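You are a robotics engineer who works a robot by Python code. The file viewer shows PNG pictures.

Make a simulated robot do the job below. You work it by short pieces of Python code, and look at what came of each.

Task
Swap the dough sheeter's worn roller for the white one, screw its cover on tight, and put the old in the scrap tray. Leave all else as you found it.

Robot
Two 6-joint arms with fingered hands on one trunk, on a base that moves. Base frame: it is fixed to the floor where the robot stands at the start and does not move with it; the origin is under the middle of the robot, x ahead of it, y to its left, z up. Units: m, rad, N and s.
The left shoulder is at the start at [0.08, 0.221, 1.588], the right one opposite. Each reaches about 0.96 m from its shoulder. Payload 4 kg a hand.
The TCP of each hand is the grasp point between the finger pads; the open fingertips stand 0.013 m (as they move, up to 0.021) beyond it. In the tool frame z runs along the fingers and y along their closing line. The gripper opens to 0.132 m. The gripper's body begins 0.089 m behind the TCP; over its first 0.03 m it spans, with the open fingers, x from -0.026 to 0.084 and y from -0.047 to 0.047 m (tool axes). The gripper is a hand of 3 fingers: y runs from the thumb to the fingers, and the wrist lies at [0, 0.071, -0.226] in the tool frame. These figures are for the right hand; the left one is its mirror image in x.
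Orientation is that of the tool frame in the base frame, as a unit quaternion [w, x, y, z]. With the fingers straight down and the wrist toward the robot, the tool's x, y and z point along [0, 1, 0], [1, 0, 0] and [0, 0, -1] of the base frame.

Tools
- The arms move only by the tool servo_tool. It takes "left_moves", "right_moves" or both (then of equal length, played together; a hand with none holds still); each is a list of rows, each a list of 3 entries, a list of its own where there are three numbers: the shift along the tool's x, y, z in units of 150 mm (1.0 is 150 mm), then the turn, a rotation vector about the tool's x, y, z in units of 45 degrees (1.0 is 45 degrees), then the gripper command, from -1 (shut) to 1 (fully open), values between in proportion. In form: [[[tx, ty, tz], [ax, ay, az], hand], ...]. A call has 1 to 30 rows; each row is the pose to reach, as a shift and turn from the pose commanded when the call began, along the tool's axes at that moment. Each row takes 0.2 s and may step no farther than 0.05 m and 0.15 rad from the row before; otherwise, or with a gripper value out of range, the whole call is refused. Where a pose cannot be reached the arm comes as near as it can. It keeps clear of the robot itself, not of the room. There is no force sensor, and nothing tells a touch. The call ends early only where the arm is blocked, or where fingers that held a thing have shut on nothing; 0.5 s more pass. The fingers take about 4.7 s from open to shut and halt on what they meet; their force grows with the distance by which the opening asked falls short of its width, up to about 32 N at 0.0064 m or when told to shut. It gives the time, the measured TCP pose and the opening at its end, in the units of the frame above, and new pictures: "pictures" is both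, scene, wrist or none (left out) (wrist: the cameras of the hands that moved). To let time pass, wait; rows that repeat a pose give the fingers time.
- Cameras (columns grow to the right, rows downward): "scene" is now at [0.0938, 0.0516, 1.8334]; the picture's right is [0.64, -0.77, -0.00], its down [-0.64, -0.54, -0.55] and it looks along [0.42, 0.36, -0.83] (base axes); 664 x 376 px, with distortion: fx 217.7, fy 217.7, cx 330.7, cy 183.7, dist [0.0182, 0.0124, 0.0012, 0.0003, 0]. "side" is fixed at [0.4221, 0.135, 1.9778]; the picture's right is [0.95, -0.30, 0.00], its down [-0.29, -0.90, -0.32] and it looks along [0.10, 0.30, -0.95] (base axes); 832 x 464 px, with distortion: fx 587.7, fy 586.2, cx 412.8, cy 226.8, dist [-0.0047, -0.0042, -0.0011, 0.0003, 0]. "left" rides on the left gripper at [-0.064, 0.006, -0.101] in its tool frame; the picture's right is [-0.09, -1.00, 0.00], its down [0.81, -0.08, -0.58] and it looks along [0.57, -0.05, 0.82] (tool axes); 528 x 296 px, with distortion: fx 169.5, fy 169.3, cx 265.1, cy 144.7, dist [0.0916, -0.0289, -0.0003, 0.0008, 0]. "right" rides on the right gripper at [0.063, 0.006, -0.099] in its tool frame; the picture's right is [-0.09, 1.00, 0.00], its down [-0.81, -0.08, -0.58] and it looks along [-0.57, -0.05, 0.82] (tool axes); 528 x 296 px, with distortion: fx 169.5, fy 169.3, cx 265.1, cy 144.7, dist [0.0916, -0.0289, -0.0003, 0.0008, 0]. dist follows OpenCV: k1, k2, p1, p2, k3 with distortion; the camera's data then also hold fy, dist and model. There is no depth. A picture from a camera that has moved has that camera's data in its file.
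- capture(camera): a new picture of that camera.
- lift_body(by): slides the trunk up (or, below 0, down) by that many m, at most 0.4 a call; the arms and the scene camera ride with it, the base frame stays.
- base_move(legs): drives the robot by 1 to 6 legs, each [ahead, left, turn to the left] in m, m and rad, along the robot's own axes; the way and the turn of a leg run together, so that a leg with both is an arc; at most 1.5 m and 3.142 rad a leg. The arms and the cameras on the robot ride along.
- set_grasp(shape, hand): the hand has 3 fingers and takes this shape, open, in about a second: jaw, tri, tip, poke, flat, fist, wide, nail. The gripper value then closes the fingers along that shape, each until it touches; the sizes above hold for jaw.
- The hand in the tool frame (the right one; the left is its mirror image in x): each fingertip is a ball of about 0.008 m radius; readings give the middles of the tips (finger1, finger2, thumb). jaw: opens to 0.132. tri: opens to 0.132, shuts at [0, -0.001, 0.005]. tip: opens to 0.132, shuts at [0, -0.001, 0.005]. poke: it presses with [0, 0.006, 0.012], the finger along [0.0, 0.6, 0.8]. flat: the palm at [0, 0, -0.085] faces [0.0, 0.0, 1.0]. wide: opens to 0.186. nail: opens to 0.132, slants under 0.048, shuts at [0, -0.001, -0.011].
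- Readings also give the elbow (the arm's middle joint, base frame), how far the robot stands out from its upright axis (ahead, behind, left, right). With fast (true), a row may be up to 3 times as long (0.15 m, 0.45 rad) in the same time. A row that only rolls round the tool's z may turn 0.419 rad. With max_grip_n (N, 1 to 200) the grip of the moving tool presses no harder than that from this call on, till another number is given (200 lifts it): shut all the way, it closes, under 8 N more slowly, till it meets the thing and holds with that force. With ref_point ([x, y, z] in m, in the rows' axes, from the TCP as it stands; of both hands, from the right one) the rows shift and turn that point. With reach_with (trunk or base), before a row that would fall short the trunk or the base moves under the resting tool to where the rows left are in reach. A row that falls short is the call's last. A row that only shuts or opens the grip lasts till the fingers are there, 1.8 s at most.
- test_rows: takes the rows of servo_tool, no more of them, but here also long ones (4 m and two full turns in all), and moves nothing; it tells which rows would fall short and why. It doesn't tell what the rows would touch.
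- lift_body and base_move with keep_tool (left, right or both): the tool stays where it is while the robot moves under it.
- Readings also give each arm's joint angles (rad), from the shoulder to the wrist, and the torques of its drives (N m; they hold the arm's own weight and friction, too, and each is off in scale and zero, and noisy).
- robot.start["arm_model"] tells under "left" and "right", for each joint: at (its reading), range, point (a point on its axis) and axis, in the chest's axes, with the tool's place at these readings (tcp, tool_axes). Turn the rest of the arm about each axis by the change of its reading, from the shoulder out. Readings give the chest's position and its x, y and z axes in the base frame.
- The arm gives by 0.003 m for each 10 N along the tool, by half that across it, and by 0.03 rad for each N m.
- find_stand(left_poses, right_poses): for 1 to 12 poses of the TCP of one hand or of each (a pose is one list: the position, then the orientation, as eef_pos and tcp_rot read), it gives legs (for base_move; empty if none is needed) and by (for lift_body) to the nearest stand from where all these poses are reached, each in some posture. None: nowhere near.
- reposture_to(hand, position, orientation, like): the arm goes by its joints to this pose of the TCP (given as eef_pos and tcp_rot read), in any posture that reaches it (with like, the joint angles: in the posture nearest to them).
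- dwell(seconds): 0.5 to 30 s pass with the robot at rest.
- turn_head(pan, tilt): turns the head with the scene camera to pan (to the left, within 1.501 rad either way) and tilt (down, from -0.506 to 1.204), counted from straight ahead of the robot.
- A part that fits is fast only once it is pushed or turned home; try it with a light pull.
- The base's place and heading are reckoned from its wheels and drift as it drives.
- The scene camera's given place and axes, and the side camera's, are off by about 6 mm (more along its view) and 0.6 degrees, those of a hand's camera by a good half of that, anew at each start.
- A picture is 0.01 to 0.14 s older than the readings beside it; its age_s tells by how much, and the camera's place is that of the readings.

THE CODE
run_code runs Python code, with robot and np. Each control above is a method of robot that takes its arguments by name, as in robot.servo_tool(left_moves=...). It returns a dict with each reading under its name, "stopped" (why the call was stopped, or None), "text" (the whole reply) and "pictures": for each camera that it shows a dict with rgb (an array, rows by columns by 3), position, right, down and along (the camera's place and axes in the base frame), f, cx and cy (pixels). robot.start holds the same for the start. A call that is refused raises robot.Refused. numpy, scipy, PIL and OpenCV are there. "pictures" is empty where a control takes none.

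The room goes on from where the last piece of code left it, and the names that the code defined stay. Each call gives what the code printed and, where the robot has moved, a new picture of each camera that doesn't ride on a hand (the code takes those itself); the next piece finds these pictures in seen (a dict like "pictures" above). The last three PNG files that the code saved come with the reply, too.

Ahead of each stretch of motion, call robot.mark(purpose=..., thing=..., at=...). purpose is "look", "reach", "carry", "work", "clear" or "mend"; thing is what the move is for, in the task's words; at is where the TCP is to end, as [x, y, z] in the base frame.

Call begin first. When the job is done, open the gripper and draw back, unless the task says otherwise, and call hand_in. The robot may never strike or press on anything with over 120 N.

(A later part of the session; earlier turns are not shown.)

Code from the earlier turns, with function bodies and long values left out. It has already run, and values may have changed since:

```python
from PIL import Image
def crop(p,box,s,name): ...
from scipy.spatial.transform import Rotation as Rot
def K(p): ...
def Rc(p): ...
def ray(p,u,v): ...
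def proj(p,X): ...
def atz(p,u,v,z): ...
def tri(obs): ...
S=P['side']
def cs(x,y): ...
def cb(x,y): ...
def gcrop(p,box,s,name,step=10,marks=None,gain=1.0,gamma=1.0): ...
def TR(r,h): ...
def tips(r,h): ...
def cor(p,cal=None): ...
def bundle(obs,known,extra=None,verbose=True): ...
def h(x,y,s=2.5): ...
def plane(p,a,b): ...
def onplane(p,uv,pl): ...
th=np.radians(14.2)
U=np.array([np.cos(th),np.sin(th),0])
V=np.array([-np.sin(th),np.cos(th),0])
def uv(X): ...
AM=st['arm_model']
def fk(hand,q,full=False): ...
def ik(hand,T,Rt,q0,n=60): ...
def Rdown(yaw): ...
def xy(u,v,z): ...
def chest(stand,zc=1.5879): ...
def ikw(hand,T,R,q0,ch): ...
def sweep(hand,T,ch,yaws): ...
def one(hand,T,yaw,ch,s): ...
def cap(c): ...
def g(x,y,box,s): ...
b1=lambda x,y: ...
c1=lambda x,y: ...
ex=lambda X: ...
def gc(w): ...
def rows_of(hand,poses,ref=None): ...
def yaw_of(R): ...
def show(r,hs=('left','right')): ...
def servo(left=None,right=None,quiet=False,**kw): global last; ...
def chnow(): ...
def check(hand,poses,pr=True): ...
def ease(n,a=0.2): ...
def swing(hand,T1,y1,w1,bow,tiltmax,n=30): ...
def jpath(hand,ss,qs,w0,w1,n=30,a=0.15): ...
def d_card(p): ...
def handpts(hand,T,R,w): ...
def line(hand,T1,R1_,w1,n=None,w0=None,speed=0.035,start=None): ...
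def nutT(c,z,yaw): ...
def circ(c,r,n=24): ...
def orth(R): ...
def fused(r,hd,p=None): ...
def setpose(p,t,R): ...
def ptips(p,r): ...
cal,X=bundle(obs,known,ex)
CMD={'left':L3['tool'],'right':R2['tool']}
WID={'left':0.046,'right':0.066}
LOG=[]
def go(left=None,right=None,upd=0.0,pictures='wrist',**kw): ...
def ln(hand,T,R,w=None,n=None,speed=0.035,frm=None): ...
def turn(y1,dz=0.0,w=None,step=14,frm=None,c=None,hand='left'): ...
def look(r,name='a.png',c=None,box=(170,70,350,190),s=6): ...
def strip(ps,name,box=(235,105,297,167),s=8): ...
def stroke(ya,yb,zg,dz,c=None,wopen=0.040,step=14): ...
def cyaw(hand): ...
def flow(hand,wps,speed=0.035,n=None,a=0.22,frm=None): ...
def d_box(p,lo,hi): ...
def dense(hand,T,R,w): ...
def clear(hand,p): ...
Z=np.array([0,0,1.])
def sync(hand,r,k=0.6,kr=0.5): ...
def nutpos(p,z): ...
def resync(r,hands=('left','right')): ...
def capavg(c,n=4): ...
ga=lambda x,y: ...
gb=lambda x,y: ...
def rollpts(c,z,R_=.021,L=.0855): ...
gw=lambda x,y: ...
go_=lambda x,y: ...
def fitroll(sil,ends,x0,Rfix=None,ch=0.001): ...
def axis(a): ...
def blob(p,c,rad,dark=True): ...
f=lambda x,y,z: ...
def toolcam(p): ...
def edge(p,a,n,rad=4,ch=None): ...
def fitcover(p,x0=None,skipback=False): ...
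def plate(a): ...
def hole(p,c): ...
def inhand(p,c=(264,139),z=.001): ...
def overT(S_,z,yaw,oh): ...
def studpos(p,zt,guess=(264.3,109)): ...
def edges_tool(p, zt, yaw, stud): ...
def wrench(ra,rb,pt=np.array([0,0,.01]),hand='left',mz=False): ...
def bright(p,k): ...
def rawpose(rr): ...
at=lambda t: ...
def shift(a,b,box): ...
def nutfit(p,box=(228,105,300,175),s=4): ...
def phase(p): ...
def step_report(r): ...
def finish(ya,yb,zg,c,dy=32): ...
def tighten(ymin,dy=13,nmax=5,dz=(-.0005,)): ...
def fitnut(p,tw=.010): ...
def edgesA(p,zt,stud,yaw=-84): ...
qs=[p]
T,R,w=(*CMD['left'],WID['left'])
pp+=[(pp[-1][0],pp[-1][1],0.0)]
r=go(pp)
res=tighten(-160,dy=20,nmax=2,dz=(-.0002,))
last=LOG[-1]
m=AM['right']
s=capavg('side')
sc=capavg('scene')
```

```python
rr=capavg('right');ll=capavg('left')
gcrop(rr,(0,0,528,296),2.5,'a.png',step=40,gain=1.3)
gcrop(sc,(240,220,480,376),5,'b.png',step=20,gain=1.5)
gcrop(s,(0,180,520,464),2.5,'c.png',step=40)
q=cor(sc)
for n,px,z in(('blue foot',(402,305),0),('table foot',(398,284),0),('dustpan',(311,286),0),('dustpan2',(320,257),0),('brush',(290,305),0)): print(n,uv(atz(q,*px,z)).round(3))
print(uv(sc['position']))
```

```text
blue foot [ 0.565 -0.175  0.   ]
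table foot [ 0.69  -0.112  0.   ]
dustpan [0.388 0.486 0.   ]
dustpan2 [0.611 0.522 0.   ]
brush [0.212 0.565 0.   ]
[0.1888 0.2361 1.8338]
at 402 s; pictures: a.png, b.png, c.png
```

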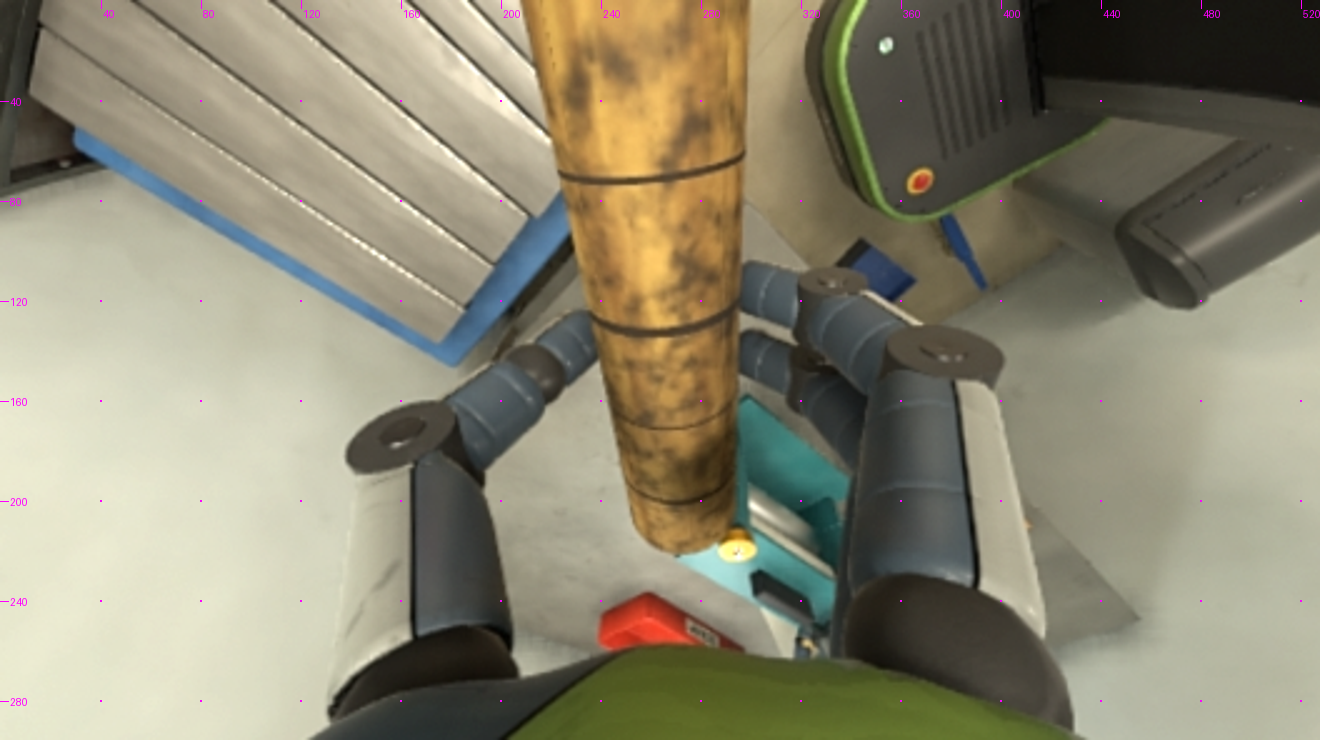

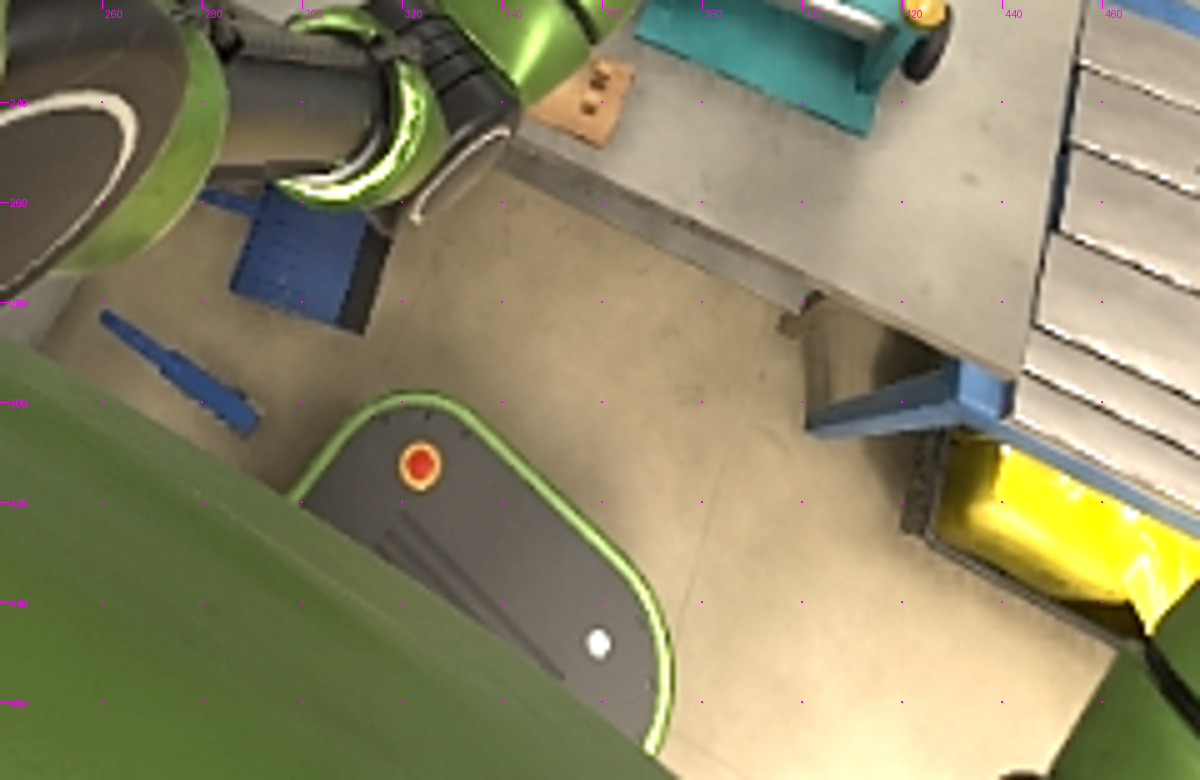

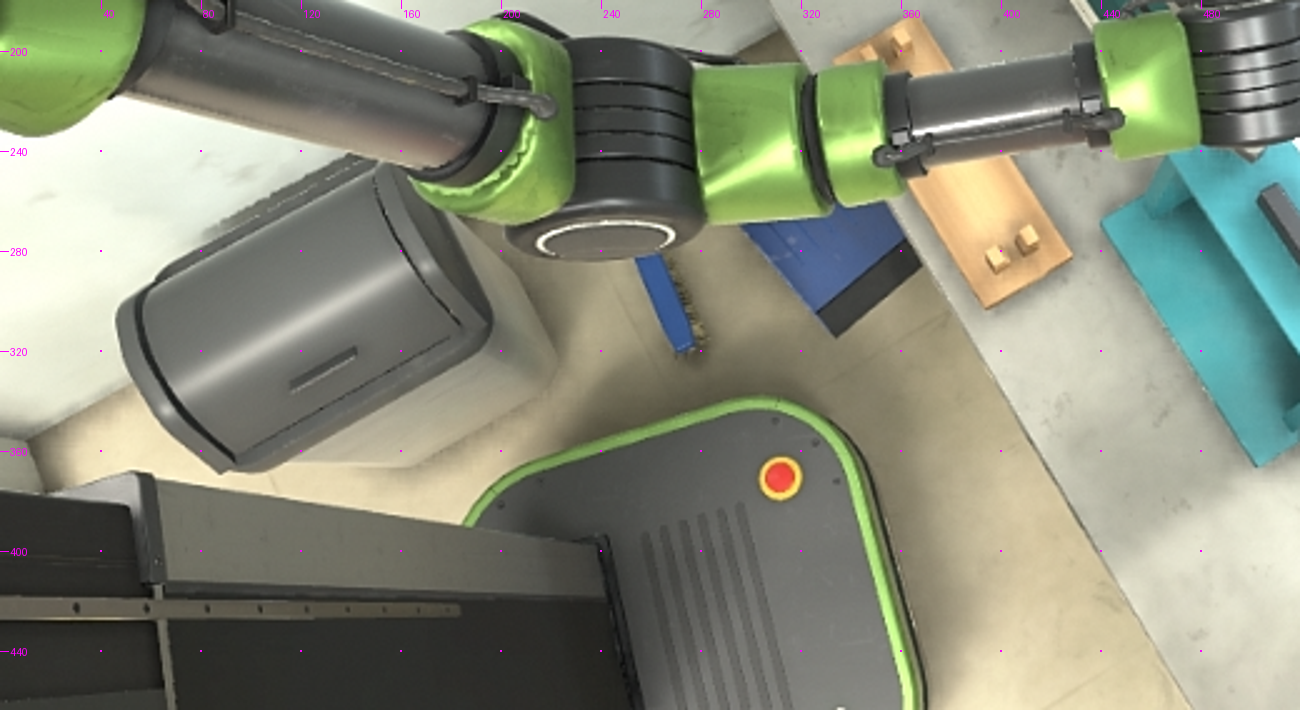

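```python
q=cor(sc)
bk=onplane(q,(533,76),(xy(1.265,0,0),U));print('shelf back right',uv(bk));print('front right',uv(atz(q,536,108,bk[2])),'front left',uv(atz(q,281,46,bk[2])))
for px in((300,60),(400,87),(492,108)): print('led',uv(onplane(q,px,(xy(1.03,0,0),U))))
qs_=cor(s);TC=np.array([uv(atz(qs_,*px,.911)) for px in[(538,64),(585,43),(657,148),(607,173)]]);print(TC,TC.mean(0))
Uw=np.linalg.norm
def armpts(hand,q,ch):
    t,R,ax,pt=fk(hand,q,True);W=lambda x:ch[0]+x@ch[1].T
    a=ax[4]/Uw(ax[4]);w=pt[5];P=[w-a*d for d in np.arange(0,.33,.02)];Rr=[.05 if d<.03 else .04 if d<.1 else .033 if d<.19 else .045 for d in np.arange(0,.33,.02)]
    P+=[pt[3]];Rr+=[.07]
    for s_ in np.linspace(0,1,6):P.append(w+(t+R@[0,0,-.12]-w)*s_);Rr.append(.045)
    return W(np.array(P)),np.array(Rr)
def rollpts(T,R): return T+np.array([[x,0,.003] for x in np.linspace(-.1,.1,11)])@R.T
def margins(T,R,q,ch,w=.044,roll=True):
    P,Rr=armpts('right',q,ch);H=dense('right',T,R,w);P=np.vstack([P,H]);Rr=np.r_[Rr,np.zeros(len(H))]
    if roll:P=np.vstack([P,rollpts(T,R)]);Rr=np.r_[Rr,[.022]*11]
    return np.array([(d_card(P)-Rr).min(),(d_box(P,(1.0,-.2,1.33),(1.3,.9,1.8))-Rr).min(),(d_box(P,(.63,0,.86),(.8,.25,1.025))-Rr).min()])
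qn=np.array(last['right_joint angles'])
for stand in[(.30,.15,45),(.32,.15,35),(.32,.15,45),(.34,.15,40),(.34,.15,50),(.32,.15,55),(.28,.15,55)]:
    for dz in(0,-.04,-.08,-.12):
        ch=chest(stand,1.5879+dz);T=xy(1.08,.358,.89);R=Rdown(188)
        qq,ok=ikw('right',T,R,np.array([0,.6,0,.6,0,-.5,-2.4]),ch)
        if ok: print(stand,dz,qq.round(2),margins(T,R,qq,ch).round(3))
```

```text
shelf back right [ 1.265  -0.1152  1.3523]
front right [ 1.0576 -0.1213  1.3523] front left [1.067  0.8959 1.3523]
led [1.03   0.7783 1.3341]
led [1.03   0.326  1.3292]
led [ 1.03   -0.0012  1.3349]
[[1.0371 0.5104 0.911 ]
 [1.1527 0.5007 0.911 ]
 [1.1263 0.2258 0.911 ]
 [1.008  0.2345 0.911 ]] [1.081  0.3679 0.911 ]
(0.3, 0.15, 45) -0.08 [ 0.22  0.69  0.    0.62 -0.58 -0.81 -2.17] [0.002 0.159 0.106]
(0.3, 0.15, 45) -0.12 [ 0.22  0.63  0.    0.85 -0.51 -0.96 -2.28] [-0.024  0.163  0.069]
(0.32, 0.15, 35) -0.12 [-0.    0.73  0.    0.67 -0.56 -0.92 -2.18] [-0.011  0.161  0.088]
(0.32, 0.15, 45) -0.04 [ 0.2   0.71  0.    0.45 -0.68 -0.7  -2.02] [0.027 0.149 0.136]
(0.32, 0.15, 45) -0.08 [ 0.2   0.6   0.    0.78 -0.56 -0.88 -2.2 ] [-0.009  0.161  0.092]
(0.32, 0.15, 45) -0.12 [ 0.2   0.56  0.    0.96 -0.5  -1.01 -2.29] [-0.029  0.163  0.058]
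(0.34, 0.15, 40) -0.04 [ 0.08  0.72  0.    0.42 -0.71 -0.72 -1.97] [0.029 0.146 0.139]
(0.34, 0.15, 40) -0.08 [ 0.08  0.61  0.    0.76 -0.58 -0.9  -2.16] [-0.007  0.16   0.094]
(0.34, 0.15, 40) -0.12 [ 0.08  0.56  0.    0.95 -0.52 -1.02 -2.25] [-0.024  0.163  0.059]
(0.34, 0.15, 50) 0 [ 0.29  0.63  0.    0.46 -0.74 -0.65 -1.96] [0.037 0.14  0.149]
(0.34, 0.15, 50) -0.04 [ 0.29  0.51  0.    0.81 -0.59 -0.83 -2.16] [0.    0.159 0.105]
(0.34, 0.15, 50) -0.08 [ 0.29  0.46  0.    1.   -0.52 -0.96 -2.26] [-0.023  0.162  0.071]
(0.34, 0.15, 50) -0.12 [ 0.29  0.44  0.    1.16 -0.48 -1.07 -2.33] [-0.028  0.164  0.038]
(0.32, 0.15, 55) 0 [ 0.42  0.64  0.    0.44 -0.73 -0.62 -1.99] [0.036 0.141 0.15 ]
(0.32, 0.15, 55) -0.04 [ 0.42  0.52  0.    0.79 -0.57 -0.8  -2.2 ] [0.002 0.159 0.105]
(0.32, 0.15, 55) -0.08 [ 0.42  0.47  0.    1.   -0.5  -0.94 -2.31] [-0.021  0.162  0.071]
(0.32, 0.15, 55) -0.12 [ 0.42  0.45  0.    1.15 -0.46 -1.05 -2.38] [-0.033  0.164  0.039]
(0.28, 0.15, 55) -0.04 [ 0.46  0.74  0.    0.39 -0.67 -0.64 -2.09] [0.029 0.148 0.141]
(0.28, 0.15, 55) -0.08 [ 0.46  0.61  0.    0.75 -0.52 -0.83 -2.28] [-0.008  0.16   0.093]
(0.28, 0.15, 55) -0.12 [ 0.46  0.57  0.    0.95 -0.46 -0.97 -2.37] [-0.026  0.163  0.059]
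at 402 s; pictures: none, as the robot has not moved
```

```python
import itertools,time
def Rt(yaw,tilt): return Rdown(yaw)@Rot.from_euler('x',tilt,degrees=True).as_matrix()
print(uv(Rt(188,-15)@[0,.071,-.226]))
def basem(u,v): return min(np.hypot(u-.388,v-.475),np.hypot(u-.545,v+.155),.67-u)-.29
res=[];t0=time.time()
for (u,v),hd,tl in itertools.product([(.35,.14),(.35,.105),(.32,.075),(.29,.04),(.26,-.01),(.23,-.08)],(30,45,60,75),(10,0,-10,-20,-30)):
    for dz in np.arange(0,-.25,-.02):
        ch=chest((u,v,hd),1.5879+dz);T=xy(1.08,.356,.89);R=Rt(188,tl)
        wv=ch[1].T@(T+R@[0,.071,-.226]-ch[0])
        if Uw(wv-np.array(AM['right']['point'][1]))>.72: continue
        qq,ok=ikw('right',T,R,np.array([0,.6,0,.6,0,-.5,-2.4]),ch)
        if ok and qq[3]>.42: res.append((margins(T,R,qq,ch).round(3),(u,v,hd),round(dz,2),tl,qq.round(2),round(basem(u,v),3)));break
res.sort(key=lambda a:-a[0].min())
for a in res[:25]:print(*a)
print();
for a in [a for a in res if a[3]==0]:print(*a)
```

```text
[-0.01    0.0011  0.2367]
[0.058 0.098 0.177] (0.35, 0.14, 75) 0.0 -20 [ 0.95  0.62  0.    0.52 -0.21 -0.83 -2.55] 0.03
[0.047 0.107 0.165] (0.35, 0.105, 75) -0.02 -20 [ 0.89  0.63  0.    0.56 -0.22 -0.9  -2.5 ] 0.03
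[0.042 0.12  0.16 ] (0.32, 0.075, 75) -0.02 -10 [ 0.82  0.68  0.    0.46 -0.43 -0.74 -2.29] 0.032
[0.04  0.114 0.154] (0.35, 0.14, 60) -0.04 -20 [ 0.58  0.66  0.    0.58 -0.23 -0.95 -2.46] 0.03
[0.039 0.116 0.151] (0.35, 0.105, 60) -0.06 -20 [ 0.53  0.71  0.    0.55 -0.24 -0.99 -2.41] 0.03
[0.037 0.124 0.155] (0.35, 0.14, 60) 0.0 -10 [ 0.54  0.58  0.    0.59 -0.43 -0.77 -2.28] 0.03
[0.036 0.111 0.151] (0.35, 0.14, 75) -0.06 -30 [ 0.98  0.68  0.    0.59 -0.08 -1.11 -2.67] 0.03
[0.034 0.126 0.109] (0.35, 0.105, 45) -0.2 -30 [ 0.24  0.97  0.    0.45 -0.11 -1.29 -2.47] 0.03
[0.034 0.126 0.15 ] (0.35, 0.105, 60) -0.02 -10 [ 0.49  0.62  0.    0.58 -0.44 -0.82 -2.23] 0.03
[0.033 0.117 0.126] (0.35, 0.14, 45) -0.16 -30 [ 0.29  0.91  0.    0.45 -0.11 -1.22 -2.51] 0.03
[0.032 0.116 0.129] (0.35, 0.105, 60) -0.12 -30 [ 0.57  0.79  0.    0.56 -0.1  -1.21 -2.53] 0.03
[0.031 0.125 0.137] (0.35, 0.14, 45) -0.1 -20 [ 0.25  0.79  0.    0.52 -0.24 -1.04 -2.41] 0.03
[0.031 0.143 0.14 ] (0.35, 0.105, 45) -0.04 0 [ 0.11  0.72  0.    0.43 -0.72 -0.75 -1.92] 0.03
[0.03  0.115 0.14 ] (0.35, 0.105, 75) -0.08 -30 [ 0.92  0.7   0.    0.6  -0.09 -1.15 -2.62] 0.03
[0.028 0.148 0.137] (0.35, 0.14, 45) -0.02 0 [ 0.16  0.63  0.    0.52 -0.7  -0.73 -1.98] 0.03
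[0.028 0.128 0.133] (0.32, 0.075, 60) -0.12 -20 [ 0.51  0.84  0.    0.49 -0.24 -1.06 -2.41] 0.032
[0.028 0.149 0.138] (0.32, 0.075, 75) 0.0 0 [ 0.78  0.57  0.    0.58 -0.67 -0.66 -2.07] 0.032
[0.026 0.119 0.13 ] (0.35, 0.14, 60) -0.1 -30 [ 0.62  0.74  0.    0.6  -0.1  -1.19 -2.58] 0.03
[0.025 0.135 0.137] (0.35, 0.105, 45) -0.08 -10 [ 0.16  0.76  0.    0.52 -0.44 -0.92 -2.2 ] 0.03
[0.025 0.136 0.142] (0.35, 0.105, 75) 0.0 -10 [ 0.85  0.5   0.    0.72 -0.38 -0.81 -2.36] 0.03
[0.024 0.14  0.113] (0.35, 0.105, 45) -0.14 -20 [ 0.2   0.83  0.    0.57 -0.24 -1.14 -2.38] 0.03
[0.024 0.15  0.133] (0.35, 0.105, 60) 0.0 0 [ 0.44  0.53  0.    0.65 -0.68 -0.73 -2.01] 0.03
[0.024 0.136 0.14 ] (0.29, 0.04, 75) -0.08 -10 [ 0.79  0.79  0.    0.45 -0.4  -0.84 -2.31] 0.031
[0.022 0.129 0.134] (0.32, 0.075, 75) -0.08 -20 [ 0.86  0.72  0.    0.6  -0.21 -1.02 -2.5 ] 0.032
[0.02  0.14  0.133] (0.35, 0.14, 45) -0.06 -10 [ 0.21  0.68  0.    0.6  -0.42 -0.9  -2.26] 0.03

[0.031 0.143 0.14 ] (0.35, 0.105, 45) -0.04 0 [ 0.11  0.72  0.    0.43 -0.72 -0.75 -1.92] 0.03
[0.028 0.148 0.137] (0.35, 0.14, 45) -0.02 0 [ 0.16  0.63  0.    0.52 -0.7  -0.73 -1.98] 0.03
[0.028 0.149 0.138] (0.32, 0.075, 75) 0.0 0 [ 0.78  0.57  0.    0.58 -0.67 -0.66 -2.07] 0.032
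[0.024 0.15  0.133] (0.35, 0.105, 60) 0.0 0 [ 0.44  0.53  0.    0.65 -0.68 -0.73 -2.01] 0.03
[0.019 0.153 0.127] (0.32, 0.075, 60) -0.04 0 [ 0.43  0.65  0.    0.55 -0.67 -0.76 -2.03] 0.032
[0.013 0.156 0.12 ] (0.35, 0.14, 60) 0.0 0 [ 0.5   0.44  0.    0.8  -0.62 -0.75 -2.13] 0.03
[0.007 0.159 0.112] (0.35, 0.14, 30) -0.1 0 [-0.14  0.77  0.    0.52 -0.63 -0.86 -2.06] 0.03
[0.007 0.159 0.112] (0.35, 0.105, 75) 0.0 0 [ 0.8   0.37  0.    0.9  -0.57 -0.76 -2.21] 0.03
[0.007 0.158 0.113] (0.29, 0.04, 60) -0.1 0 [ 0.41  0.78  0.    0.5  -0.63 -0.84 -2.07] 0.031
[0.007 0.159 0.112] (0.29, 0.04, 75) -0.06 0 [ 0.75  0.65  0.    0.63 -0.6  -0.78 -2.15] 0.031
[0.001 0.159 0.106] (0.35, 0.14, 75) 0.0 0 [ 0.87  0.31  0.    0.99 -0.52 -0.75 -2.31] 0.03
[0.001 0.16  0.099] (0.35, 0.105, 30) -0.14 0 [-0.18  0.83  0.    0.53 -0.62 -0.94 -2.06] 0.03
[-0.001  0.16   0.098] (0.32, 0.075, 45) -0.12 0 [ 0.1   0.76  0.    0.6  -0.61 -0.92 -2.09] 0.032
[-0.006  0.161  0.088] (0.26, -0.01, 60) -0.2 0 [ 0.37  0.98  0.    0.43 -0.59 -0.96 -2.13] 0.03
[-0.008  0.163  0.059] (0.32, 0.075, 30) -0.24 0 [-0.19  0.98  0.    0.55 -0.56 -1.08 -2.16] 0.032
[-0.008  0.162  0.079] (0.29, 0.04, 45) -0.2 0 [ 0.09  0.94  0.    0.51 -0.58 -1.   -2.13] 0.031
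[-0.01   0.161  0.088] (0.26, -0.01, 75) -0.14 0 [ 0.71  0.8   0.    0.6  -0.56 -0.91 -2.19] 0.03
at 402 s; pictures: none, as the robot has not moved
```

```python
print('col',[ (atz(qs_,240,395,z)[:2]-[.0303,.2303]).round(3) for z in(.22,.3)],'base corner',[(atz(qs_,315,339,z)[:2]-[.0303,.2303]).round(3) for z in(.22,.3)])
TL,RL=CMD['left'];TR_,RR_=CMD['right']
pl=[(TL,RL,.046)]+flow('left',[(TL+Z*.075,-145,.05),(np.array([.53,.44,1.12]),-135,.10)],speed=.03,frm=(TL,cyaw('left'),.046))
T1=np.array([.565,-.085,1.205]);pr=[(TR_,RR_,0.)]+ln('right',T1,Rdown(147),0.,n=len(pl)-1)
clear('left',pl);check('right',pr,False)
ST=np.array([.345,.135,56]);b0=np.array([.0303,.2303,0.]);h0=.002;thh=np.radians(ST[2])+th-h0
d=Rot.from_euler('z',-h0).apply(xy(ST[0],ST[1],0)-b0);leg=Rot.from_euler('z',-thh/2).apply(d)/(np.sin(thh/2)/(thh/2));leg=[float(leg[0]),float(leg[1]),float(thh)];print(leg)
q1=check('right',pr,False)[-1];print(q1.round(2))
for s_ in np.linspace(.1,1,10):
    a=thh*s_;b=b0+Rot.from_euler('z',h0+a/2).apply([leg[0]*s_,leg[1]*s_,0])*np.sin(a/2)/(a/2);Rz=Rot.from_euler('z',a).as_matrix()
    Tr=b+Rz@(T1-b0);Tl=b+Rz@(pl[-1][0]-b0);u_,v_,_=uv(b);ch=chest((u_,v_,np.degrees(a+h0-th)))
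    Hl=dense('left',Tl,Rz@pl[-1][1],.1)
    print(uv(b)[:2].round(3),'base %.3f brush %.3f'%(basem(u_,v_),np.hypot(u_-.21,v_-.55)-.29),uv(Tr).round(3),margins(Tr,Rz@pr[-1][1],q1,ch).round(3),'L',uv(Tl).round(2),d_card(Hl).min().round(3),(Hl@V).max().round(2))
print(robot.test_rows(left_moves=rows_of('left',pl,CMD['left']),right_moves=rows_of('right',pr,CMD['right']))['text'])
for a in pl:print(a[0].round(3),round(a[2],3))
```

```text
col [array([-0.07 ,  0.132]), array([-0.049,  0.122])] base corner [array([0.176, 0.224]), array([0.186, 0.21 ])]
rows 9 card 0.013 sheeter 0.002 cradle 0.138
[0.22696627397406444, -0.17912802863689326, 1.2232211349000193]
[ 0.13  0.21  0.    2.1  -0.28 -1.66 -2.82]
[0.105 0.194] base 0.109 brush 0.081 [ 0.596 -0.186  1.205] [0.413 0.341 0.186] L [0.63 0.34 1.12] 0.134 0.42
[0.126 0.175] base 0.108 brush 0.094 [ 0.66  -0.142  1.205] [0.346 0.287 0.164] L [0.63 0.38 1.12] 0.137 0.45
[0.15  0.158] base 0.106 brush 0.106 [ 0.718 -0.091  1.205] [0.278 0.229 0.155] L [0.62 0.43 1.12] 0.145 0.5
[0.176 0.145] base 0.103 brush 0.117 [ 0.77  -0.034  1.205] [0.209 0.178 0.155] L [0.61 0.47 1.12] 0.159 0.54
[0.203 0.135] base 0.098 brush 0.126 [0.815 0.03  1.205] [0.142 0.135 0.155] L [0.6  0.51 1.12] 0.177 0.59
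[0.231 0.128] base 0.091 brush 0.133 [0.851 0.099 1.205] [0.083 0.1   0.16 ] L [0.57 0.55 1.12] 0.2 0.62
[0.259 0.124] base 0.084 brush 0.139 [0.878 0.171 1.205] [0.056 0.074 0.148] L [0.55 0.58 1.12] 0.228 0.66
[0.288 0.124] base 0.075 brush 0.143 [0.897 0.246 1.205] [0.057 0.053 0.138] L [0.52 0.61 1.12] 0.26 0.69
[0.317 0.128] base 0.063 brush 0.145 [0.906 0.323 1.205] [0.057 0.042 0.135] L [0.49 0.64 1.12] 0.287 0.72
[0.345 0.135] base 0.035 brush 0.146 [0.906 0.401 1.205] [0.055 0.042 0.134] L [0.45 0.67 1.12] 0.311 0.74
every row is in reach
left fingertips at the last pose, as now bent (base frame): [[0.506, 0.433, 1.116], [0.529, 0.422, 1.117], [0.543, 0.453, 1.118]]
right fingertips at the last pose, as now bent (base frame): [[0.535, -0.08, 1.2], [0.548, -0.059, 1.2], [0.587, -0.099, 1.201]]
[0.663 0.412 1.016] 0.046
[0.662 0.412 1.025] 0.047
[0.656 0.414 1.049] 0.05
[0.638 0.417 1.072] 0.058
[0.615 0.422 1.09 ] 0.067
[0.589 0.428 1.102] 0.078
[0.562 0.433 1.112] 0.088
[0.538 0.438 1.118] 0.097
[0.53 0.44 1.12] 0.1
at 402 s; pictures: scene, side
```

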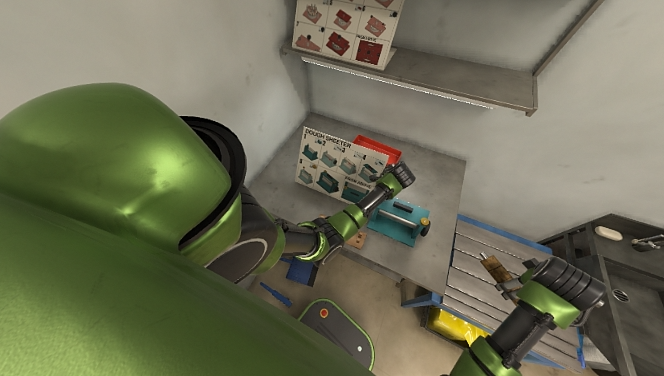

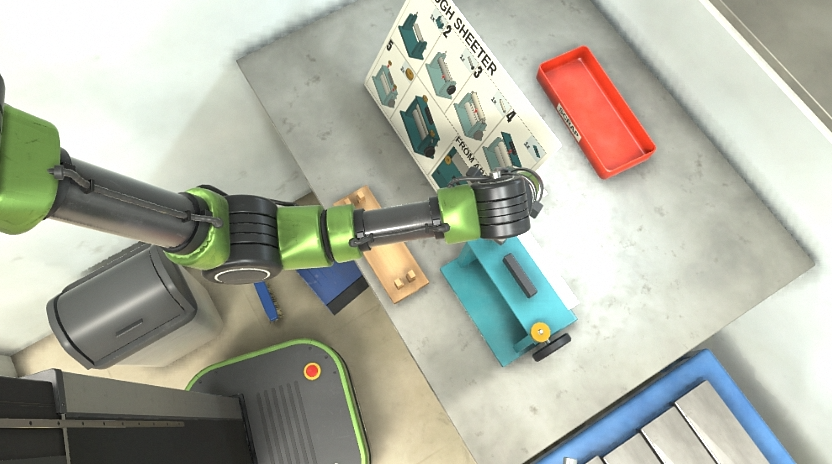

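```python
T1=np.array([.562,-.07,1.205]);pr=[(TR_,RR_,0.)]+ln('right',T1,Rdown(147),0.,n=len(pl)-1)
robot.mark(purpose="clear",thing="far cover nut",at=[.53,.44,1.12])
r=go(pl,pr);last=r
gcrop(r['pictures']['left'],(0,0,528,296),2.5,'a.png',step=40)
s=capavg('side');S13=s;gcrop(s,(420,190,600,380),5,'b.png',step=20)
C13=capavg('scene');gcrop(C13,(350,175,450,255),10,'c.png',step=20,gain=1.2)
```

```text
t 405.4 stopped None chest z 1.5877  
  left cmd [0.53 0.44 1.12] yaw -135.0 err mm [0.5 0.5 1.9] mrad [-6.  4. -0.] w 0.1015 
    q [-0.157, 0.045, 0.0, 2.033, -0.543, -1.618, -2.353] tq [-0.16, 12.3, -1.01, 6.99, -0.25, 0.23, 0.2] 
    tips [[-0.0119, 0.058, 0.0061], [0.0125, 0.0573, 0.006], [-0.0005, -0.0593, 0.0051]]
  right cmd [ 0.562 -0.07   1.205] yaw 147.0 err mm [-0.7  0.7  0.8] mrad [-1. -0.  5.] w 0.039 
    q [0.101, 0.202, 0.0, 2.112, -0.295, -1.667, -2.8] tq [1.05, 11.69, 0.96, 4.81, -0.2, 0.62, 0.19] 
    tips [[0.0119, 0.028, 0.0048], [-0.0116, 0.0277, 0.0047], [0.0002, -0.0252, 0.0039]]
at 405 s; pictures: scene, side, a.png, b.png, c.png
```

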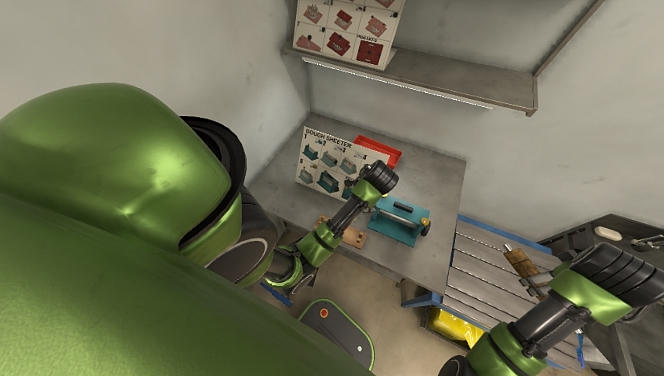

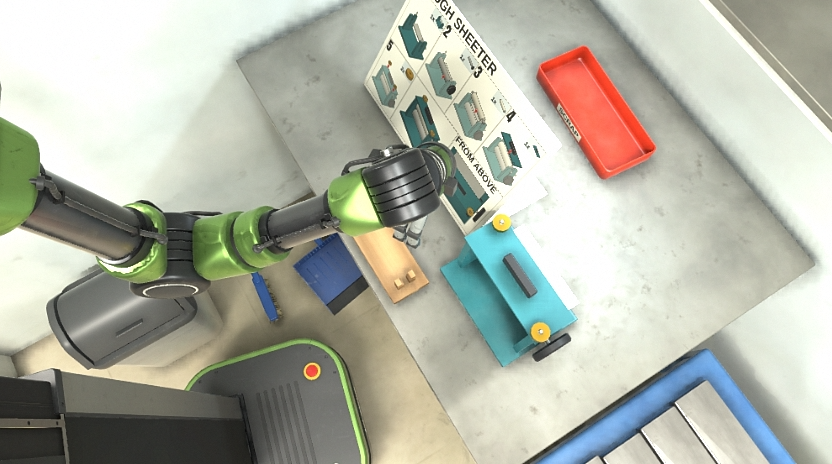

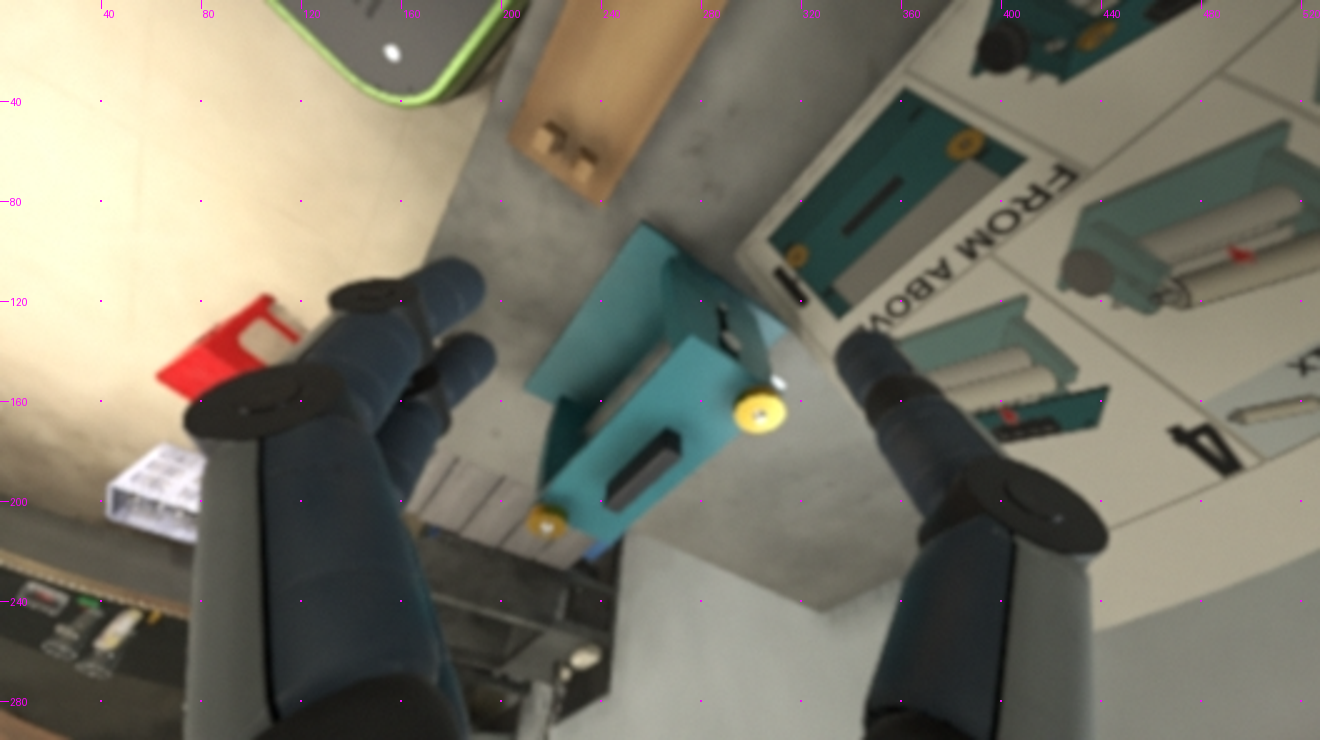

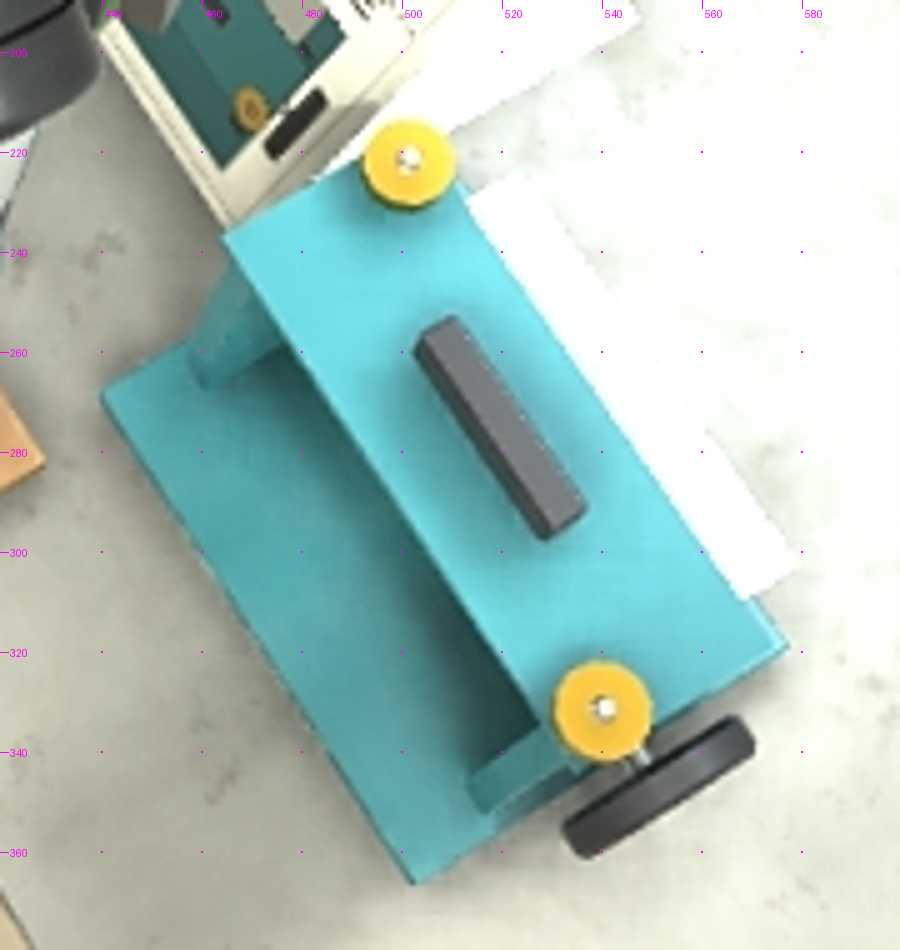

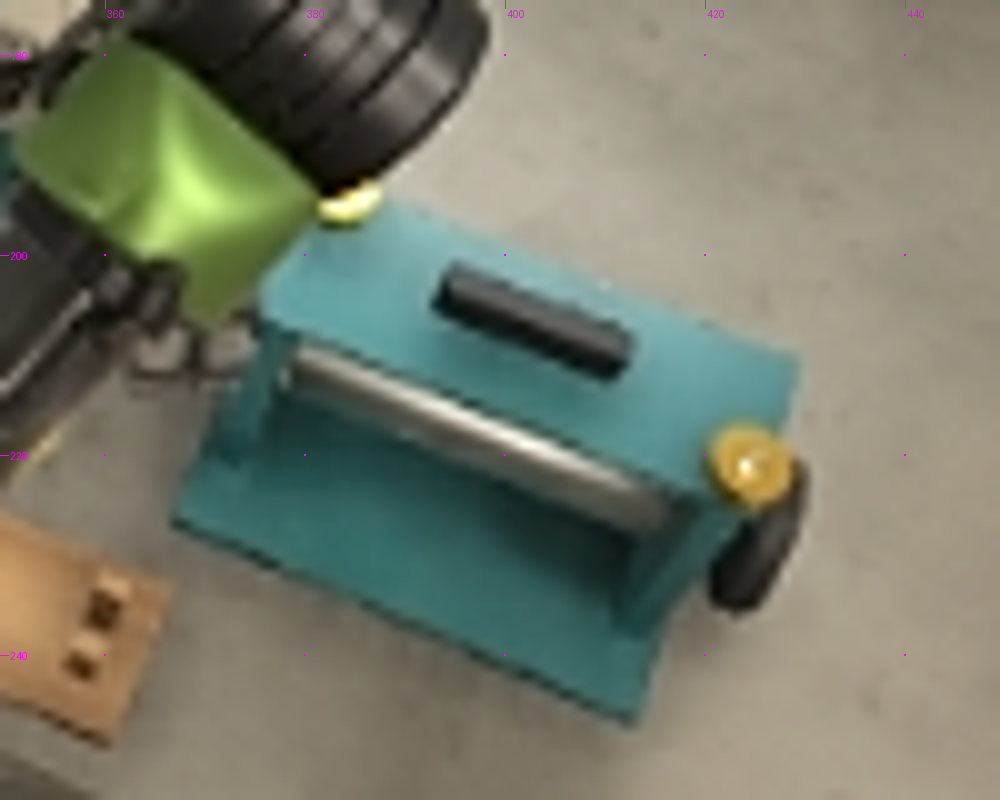

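```python
a=S['rgb'][0:380,330:680].astype(float);b=S13['rgb'][0:380,330:680].astype(float)
Image.fromarray(np.hstack([a,b,np.clip(np.abs(a-b)*3,0,255)]).astype(np.uint8)).resize((1575,570)).save('a.png')
robot.mark(purpose="look",thing="floor beside the base and the scrap tray",at=list(T1))
r=robot.turn_head(pan=-.75,tilt=.9);last=r;print(r['stopped'])
```

```text
None
at 407 s; pictures: scene, side, a.png
```

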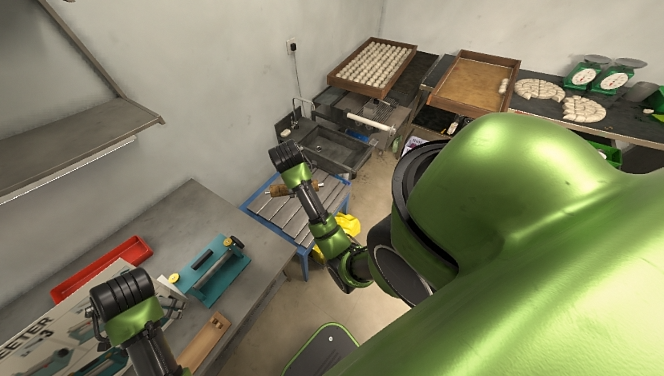

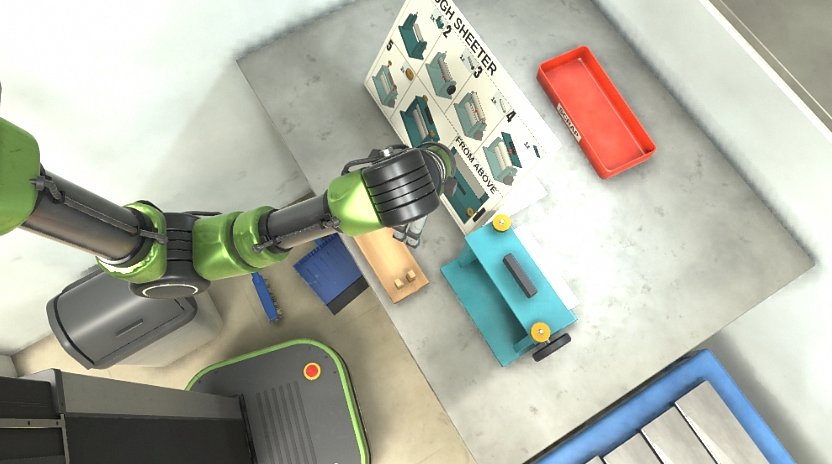

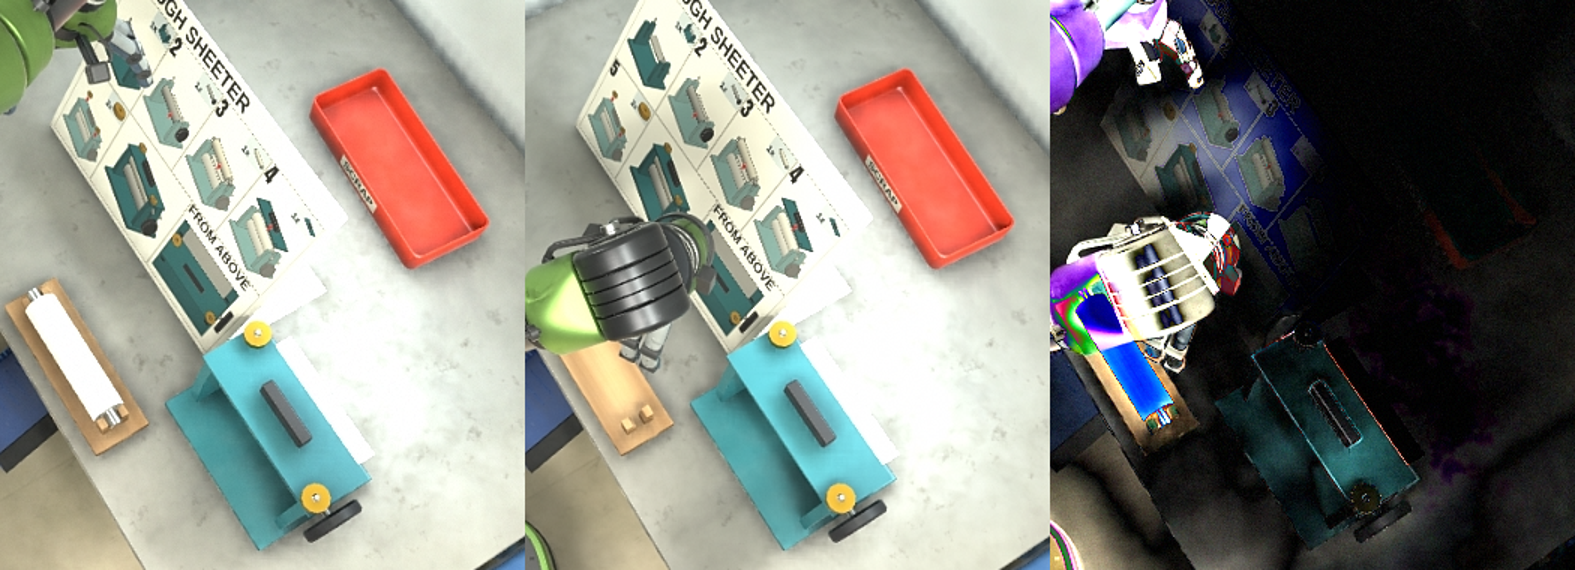

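```python
robot.mark(purpose="carry",thing="worn roller to the scrap tray",at=list(xy(1.08,.358,.89)))
r=robot.base_move(legs=[leg]);last=r;print(r['text']);resync(r)
print(uv(CMD['right'][0]),cyaw('right'),uv(np.array(r['chest position'])))
R15=r['pictures']['right'];gcrop(R15,(0,0,528,296),2.5,'a.png',step=40,gain=1.2)
```

```text
clock: 411.0
left_eef_pos: [0.2774, 0.7579, 1.1224]
left_tcp_rot: [0.003, 0.977, 0.215, 0.002]
left_grip_width: 0.1015
left_shape: jaw
left_fingertips: [[-0.0119, 0.058, 0.0061], [0.0125, 0.0573, 0.006], [-0.0005, -0.0593, 0.0051]]
left_joint angles: [-0.157, 0.044, 0.0, 2.035, -0.541, -1.616, -2.353]
left_joint torques: [-0.11, 13.79, -0.9, 6.58, -0.36, 0.24, 0.23]
left_elbow: [0.1483, 0.416, 1.2145]
right_eef_pos: [0.766, 0.6106, 1.2054]
right_tcp_rot: [-0.001, 0.895, -0.445, 0.0]
right_grip_width: 0.039
right_shape: jaw
right_fingertips: [[0.0119, 0.028, 0.0048], [-0.0116, 0.0277, 0.0047], [0.0002, -0.0252, 0.0039]]
right_joint angles: [0.101, 0.202, 0.0, 2.114, -0.297, -1.669, -2.801]
right_joint torques: [1.58, 12.08, 0.67, 4.94, 0.07, 0.63, 0.26]
right_elbow: [0.5867, 0.3154, 1.2262]
trunk travel left (down, up): [-0.84, 0.0]
robot x, y, heading: [0.302, 0.218, 1.219]
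stands out: [0.592, 0.29, 0.302, 0.376]
chest position: [0.3044, 0.2187, 1.5869]
chest axes: [[0.346, 0.9382, -0.0016], [-0.9382, 0.346, 0.0003], [0.0009, 0.0014, 1.0]]
head pan, tilt: [-0.749, 0.902]
left shift [-0.2531  0.3183  0.0019] [-0.0074 -0.0011  1.2185]
right shift [0.2039 0.681  0.0011] [ 0.0003 -0.0012  1.2232]
[0.8924 0.4045 1.2061] 217.08227813832306 [0.3487 0.1373 1.5869]
at 411 s; pictures: scene, side, a.png
```

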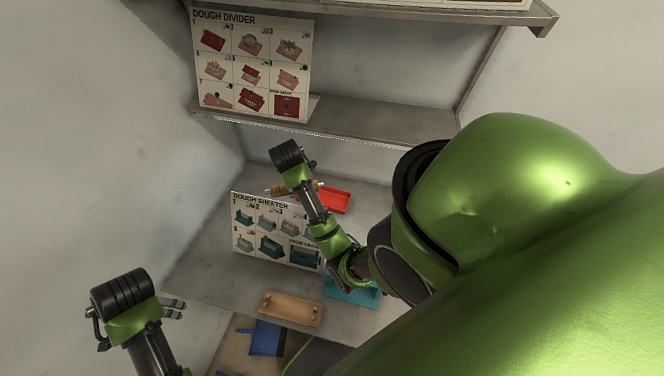

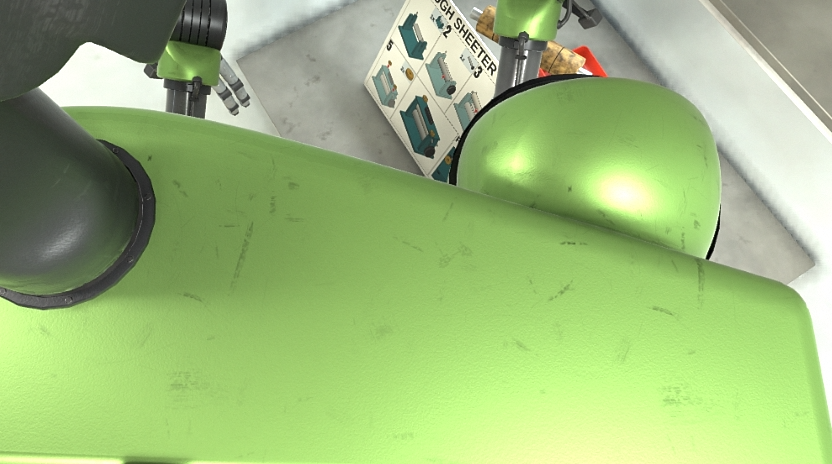

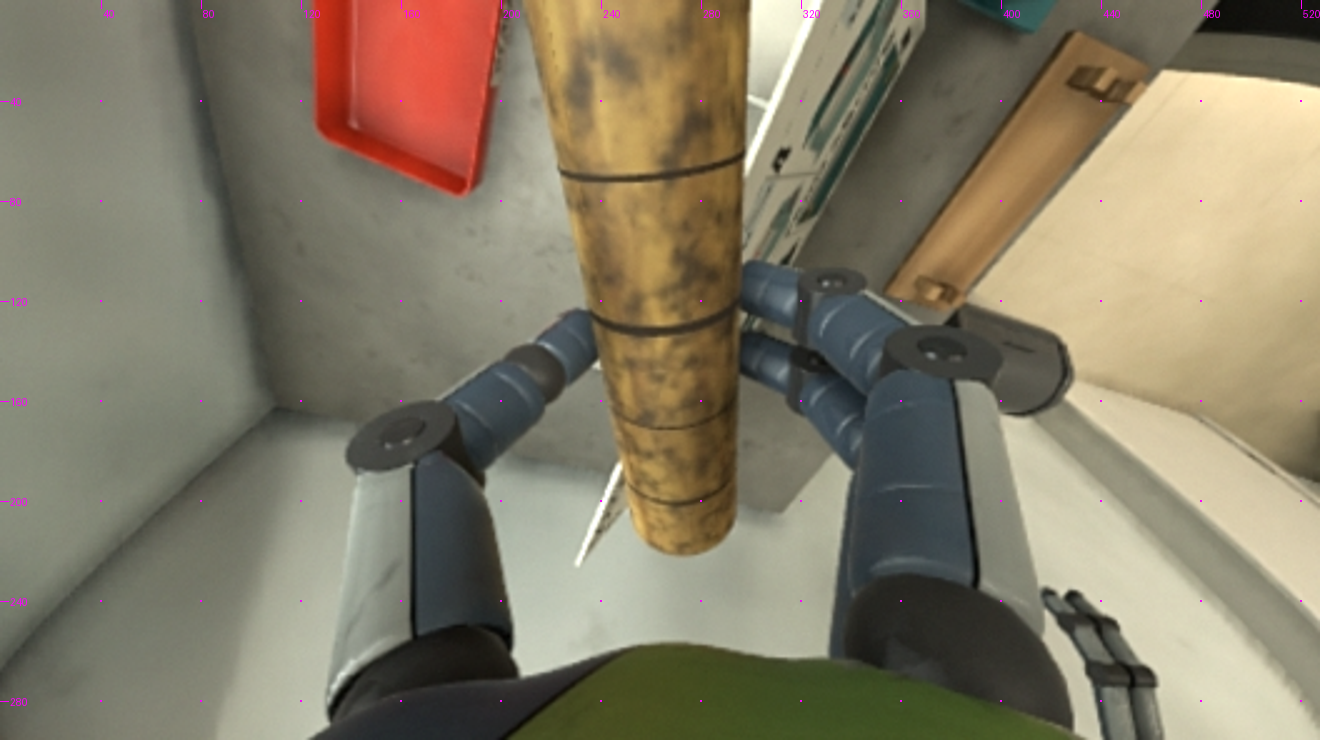

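```python
C15=capavg('scene');R15=capavg('right');setpose(R15,*CMD['right'])
LM=np.vstack([[xy(*t) for t in TC],[X[k] for k in('board1','board2','board3','board4','cardTR','cardBL','cardBR','baseNL','baseNR')],[xy(.863,.69,1.125)]])
gcrop(C15,(215,150,395,340),6,'a.png',step=10,marks=proj(cor(C15),LM),gain=1.3)
gcrop(R15,(100,0,480,240),4,'b.png',step=20,marks=proj(cor(R15),LM),gain=1.2)
print(proj(cor(C15),LM).round(1).tolist());print(proj(cor(R15),LM).round(1).tolist())
```

```text
[[290.4, 196.6], [298.9, 180.1], [347.4, 192.6], [341.8, 211.2], [316.4, 328.7], [321.4, 304.3], [255.7, 313.6], [264.0, 291.0], [327.9, 211.9], [229.9, 253.6], [319.5, 273.4], [320.4, 295.0], [375.1, 308.4], [226.1, 192.7]]
[[191.2, 88.2], [133.0, 65.5], [140.7, -131.3], [223.1, -97.2], [462.6, 29.4], [430.7, 15.5], [381.6, 127.0], [356.7, 119.9], [362.4, -74.3], [290.0, 163.2], [371.1, 17.3], [413.7, 17.0], [435.4, -54.3], [236.2, 230.9]]
at 411 s; pictures: a.png, b.png
```

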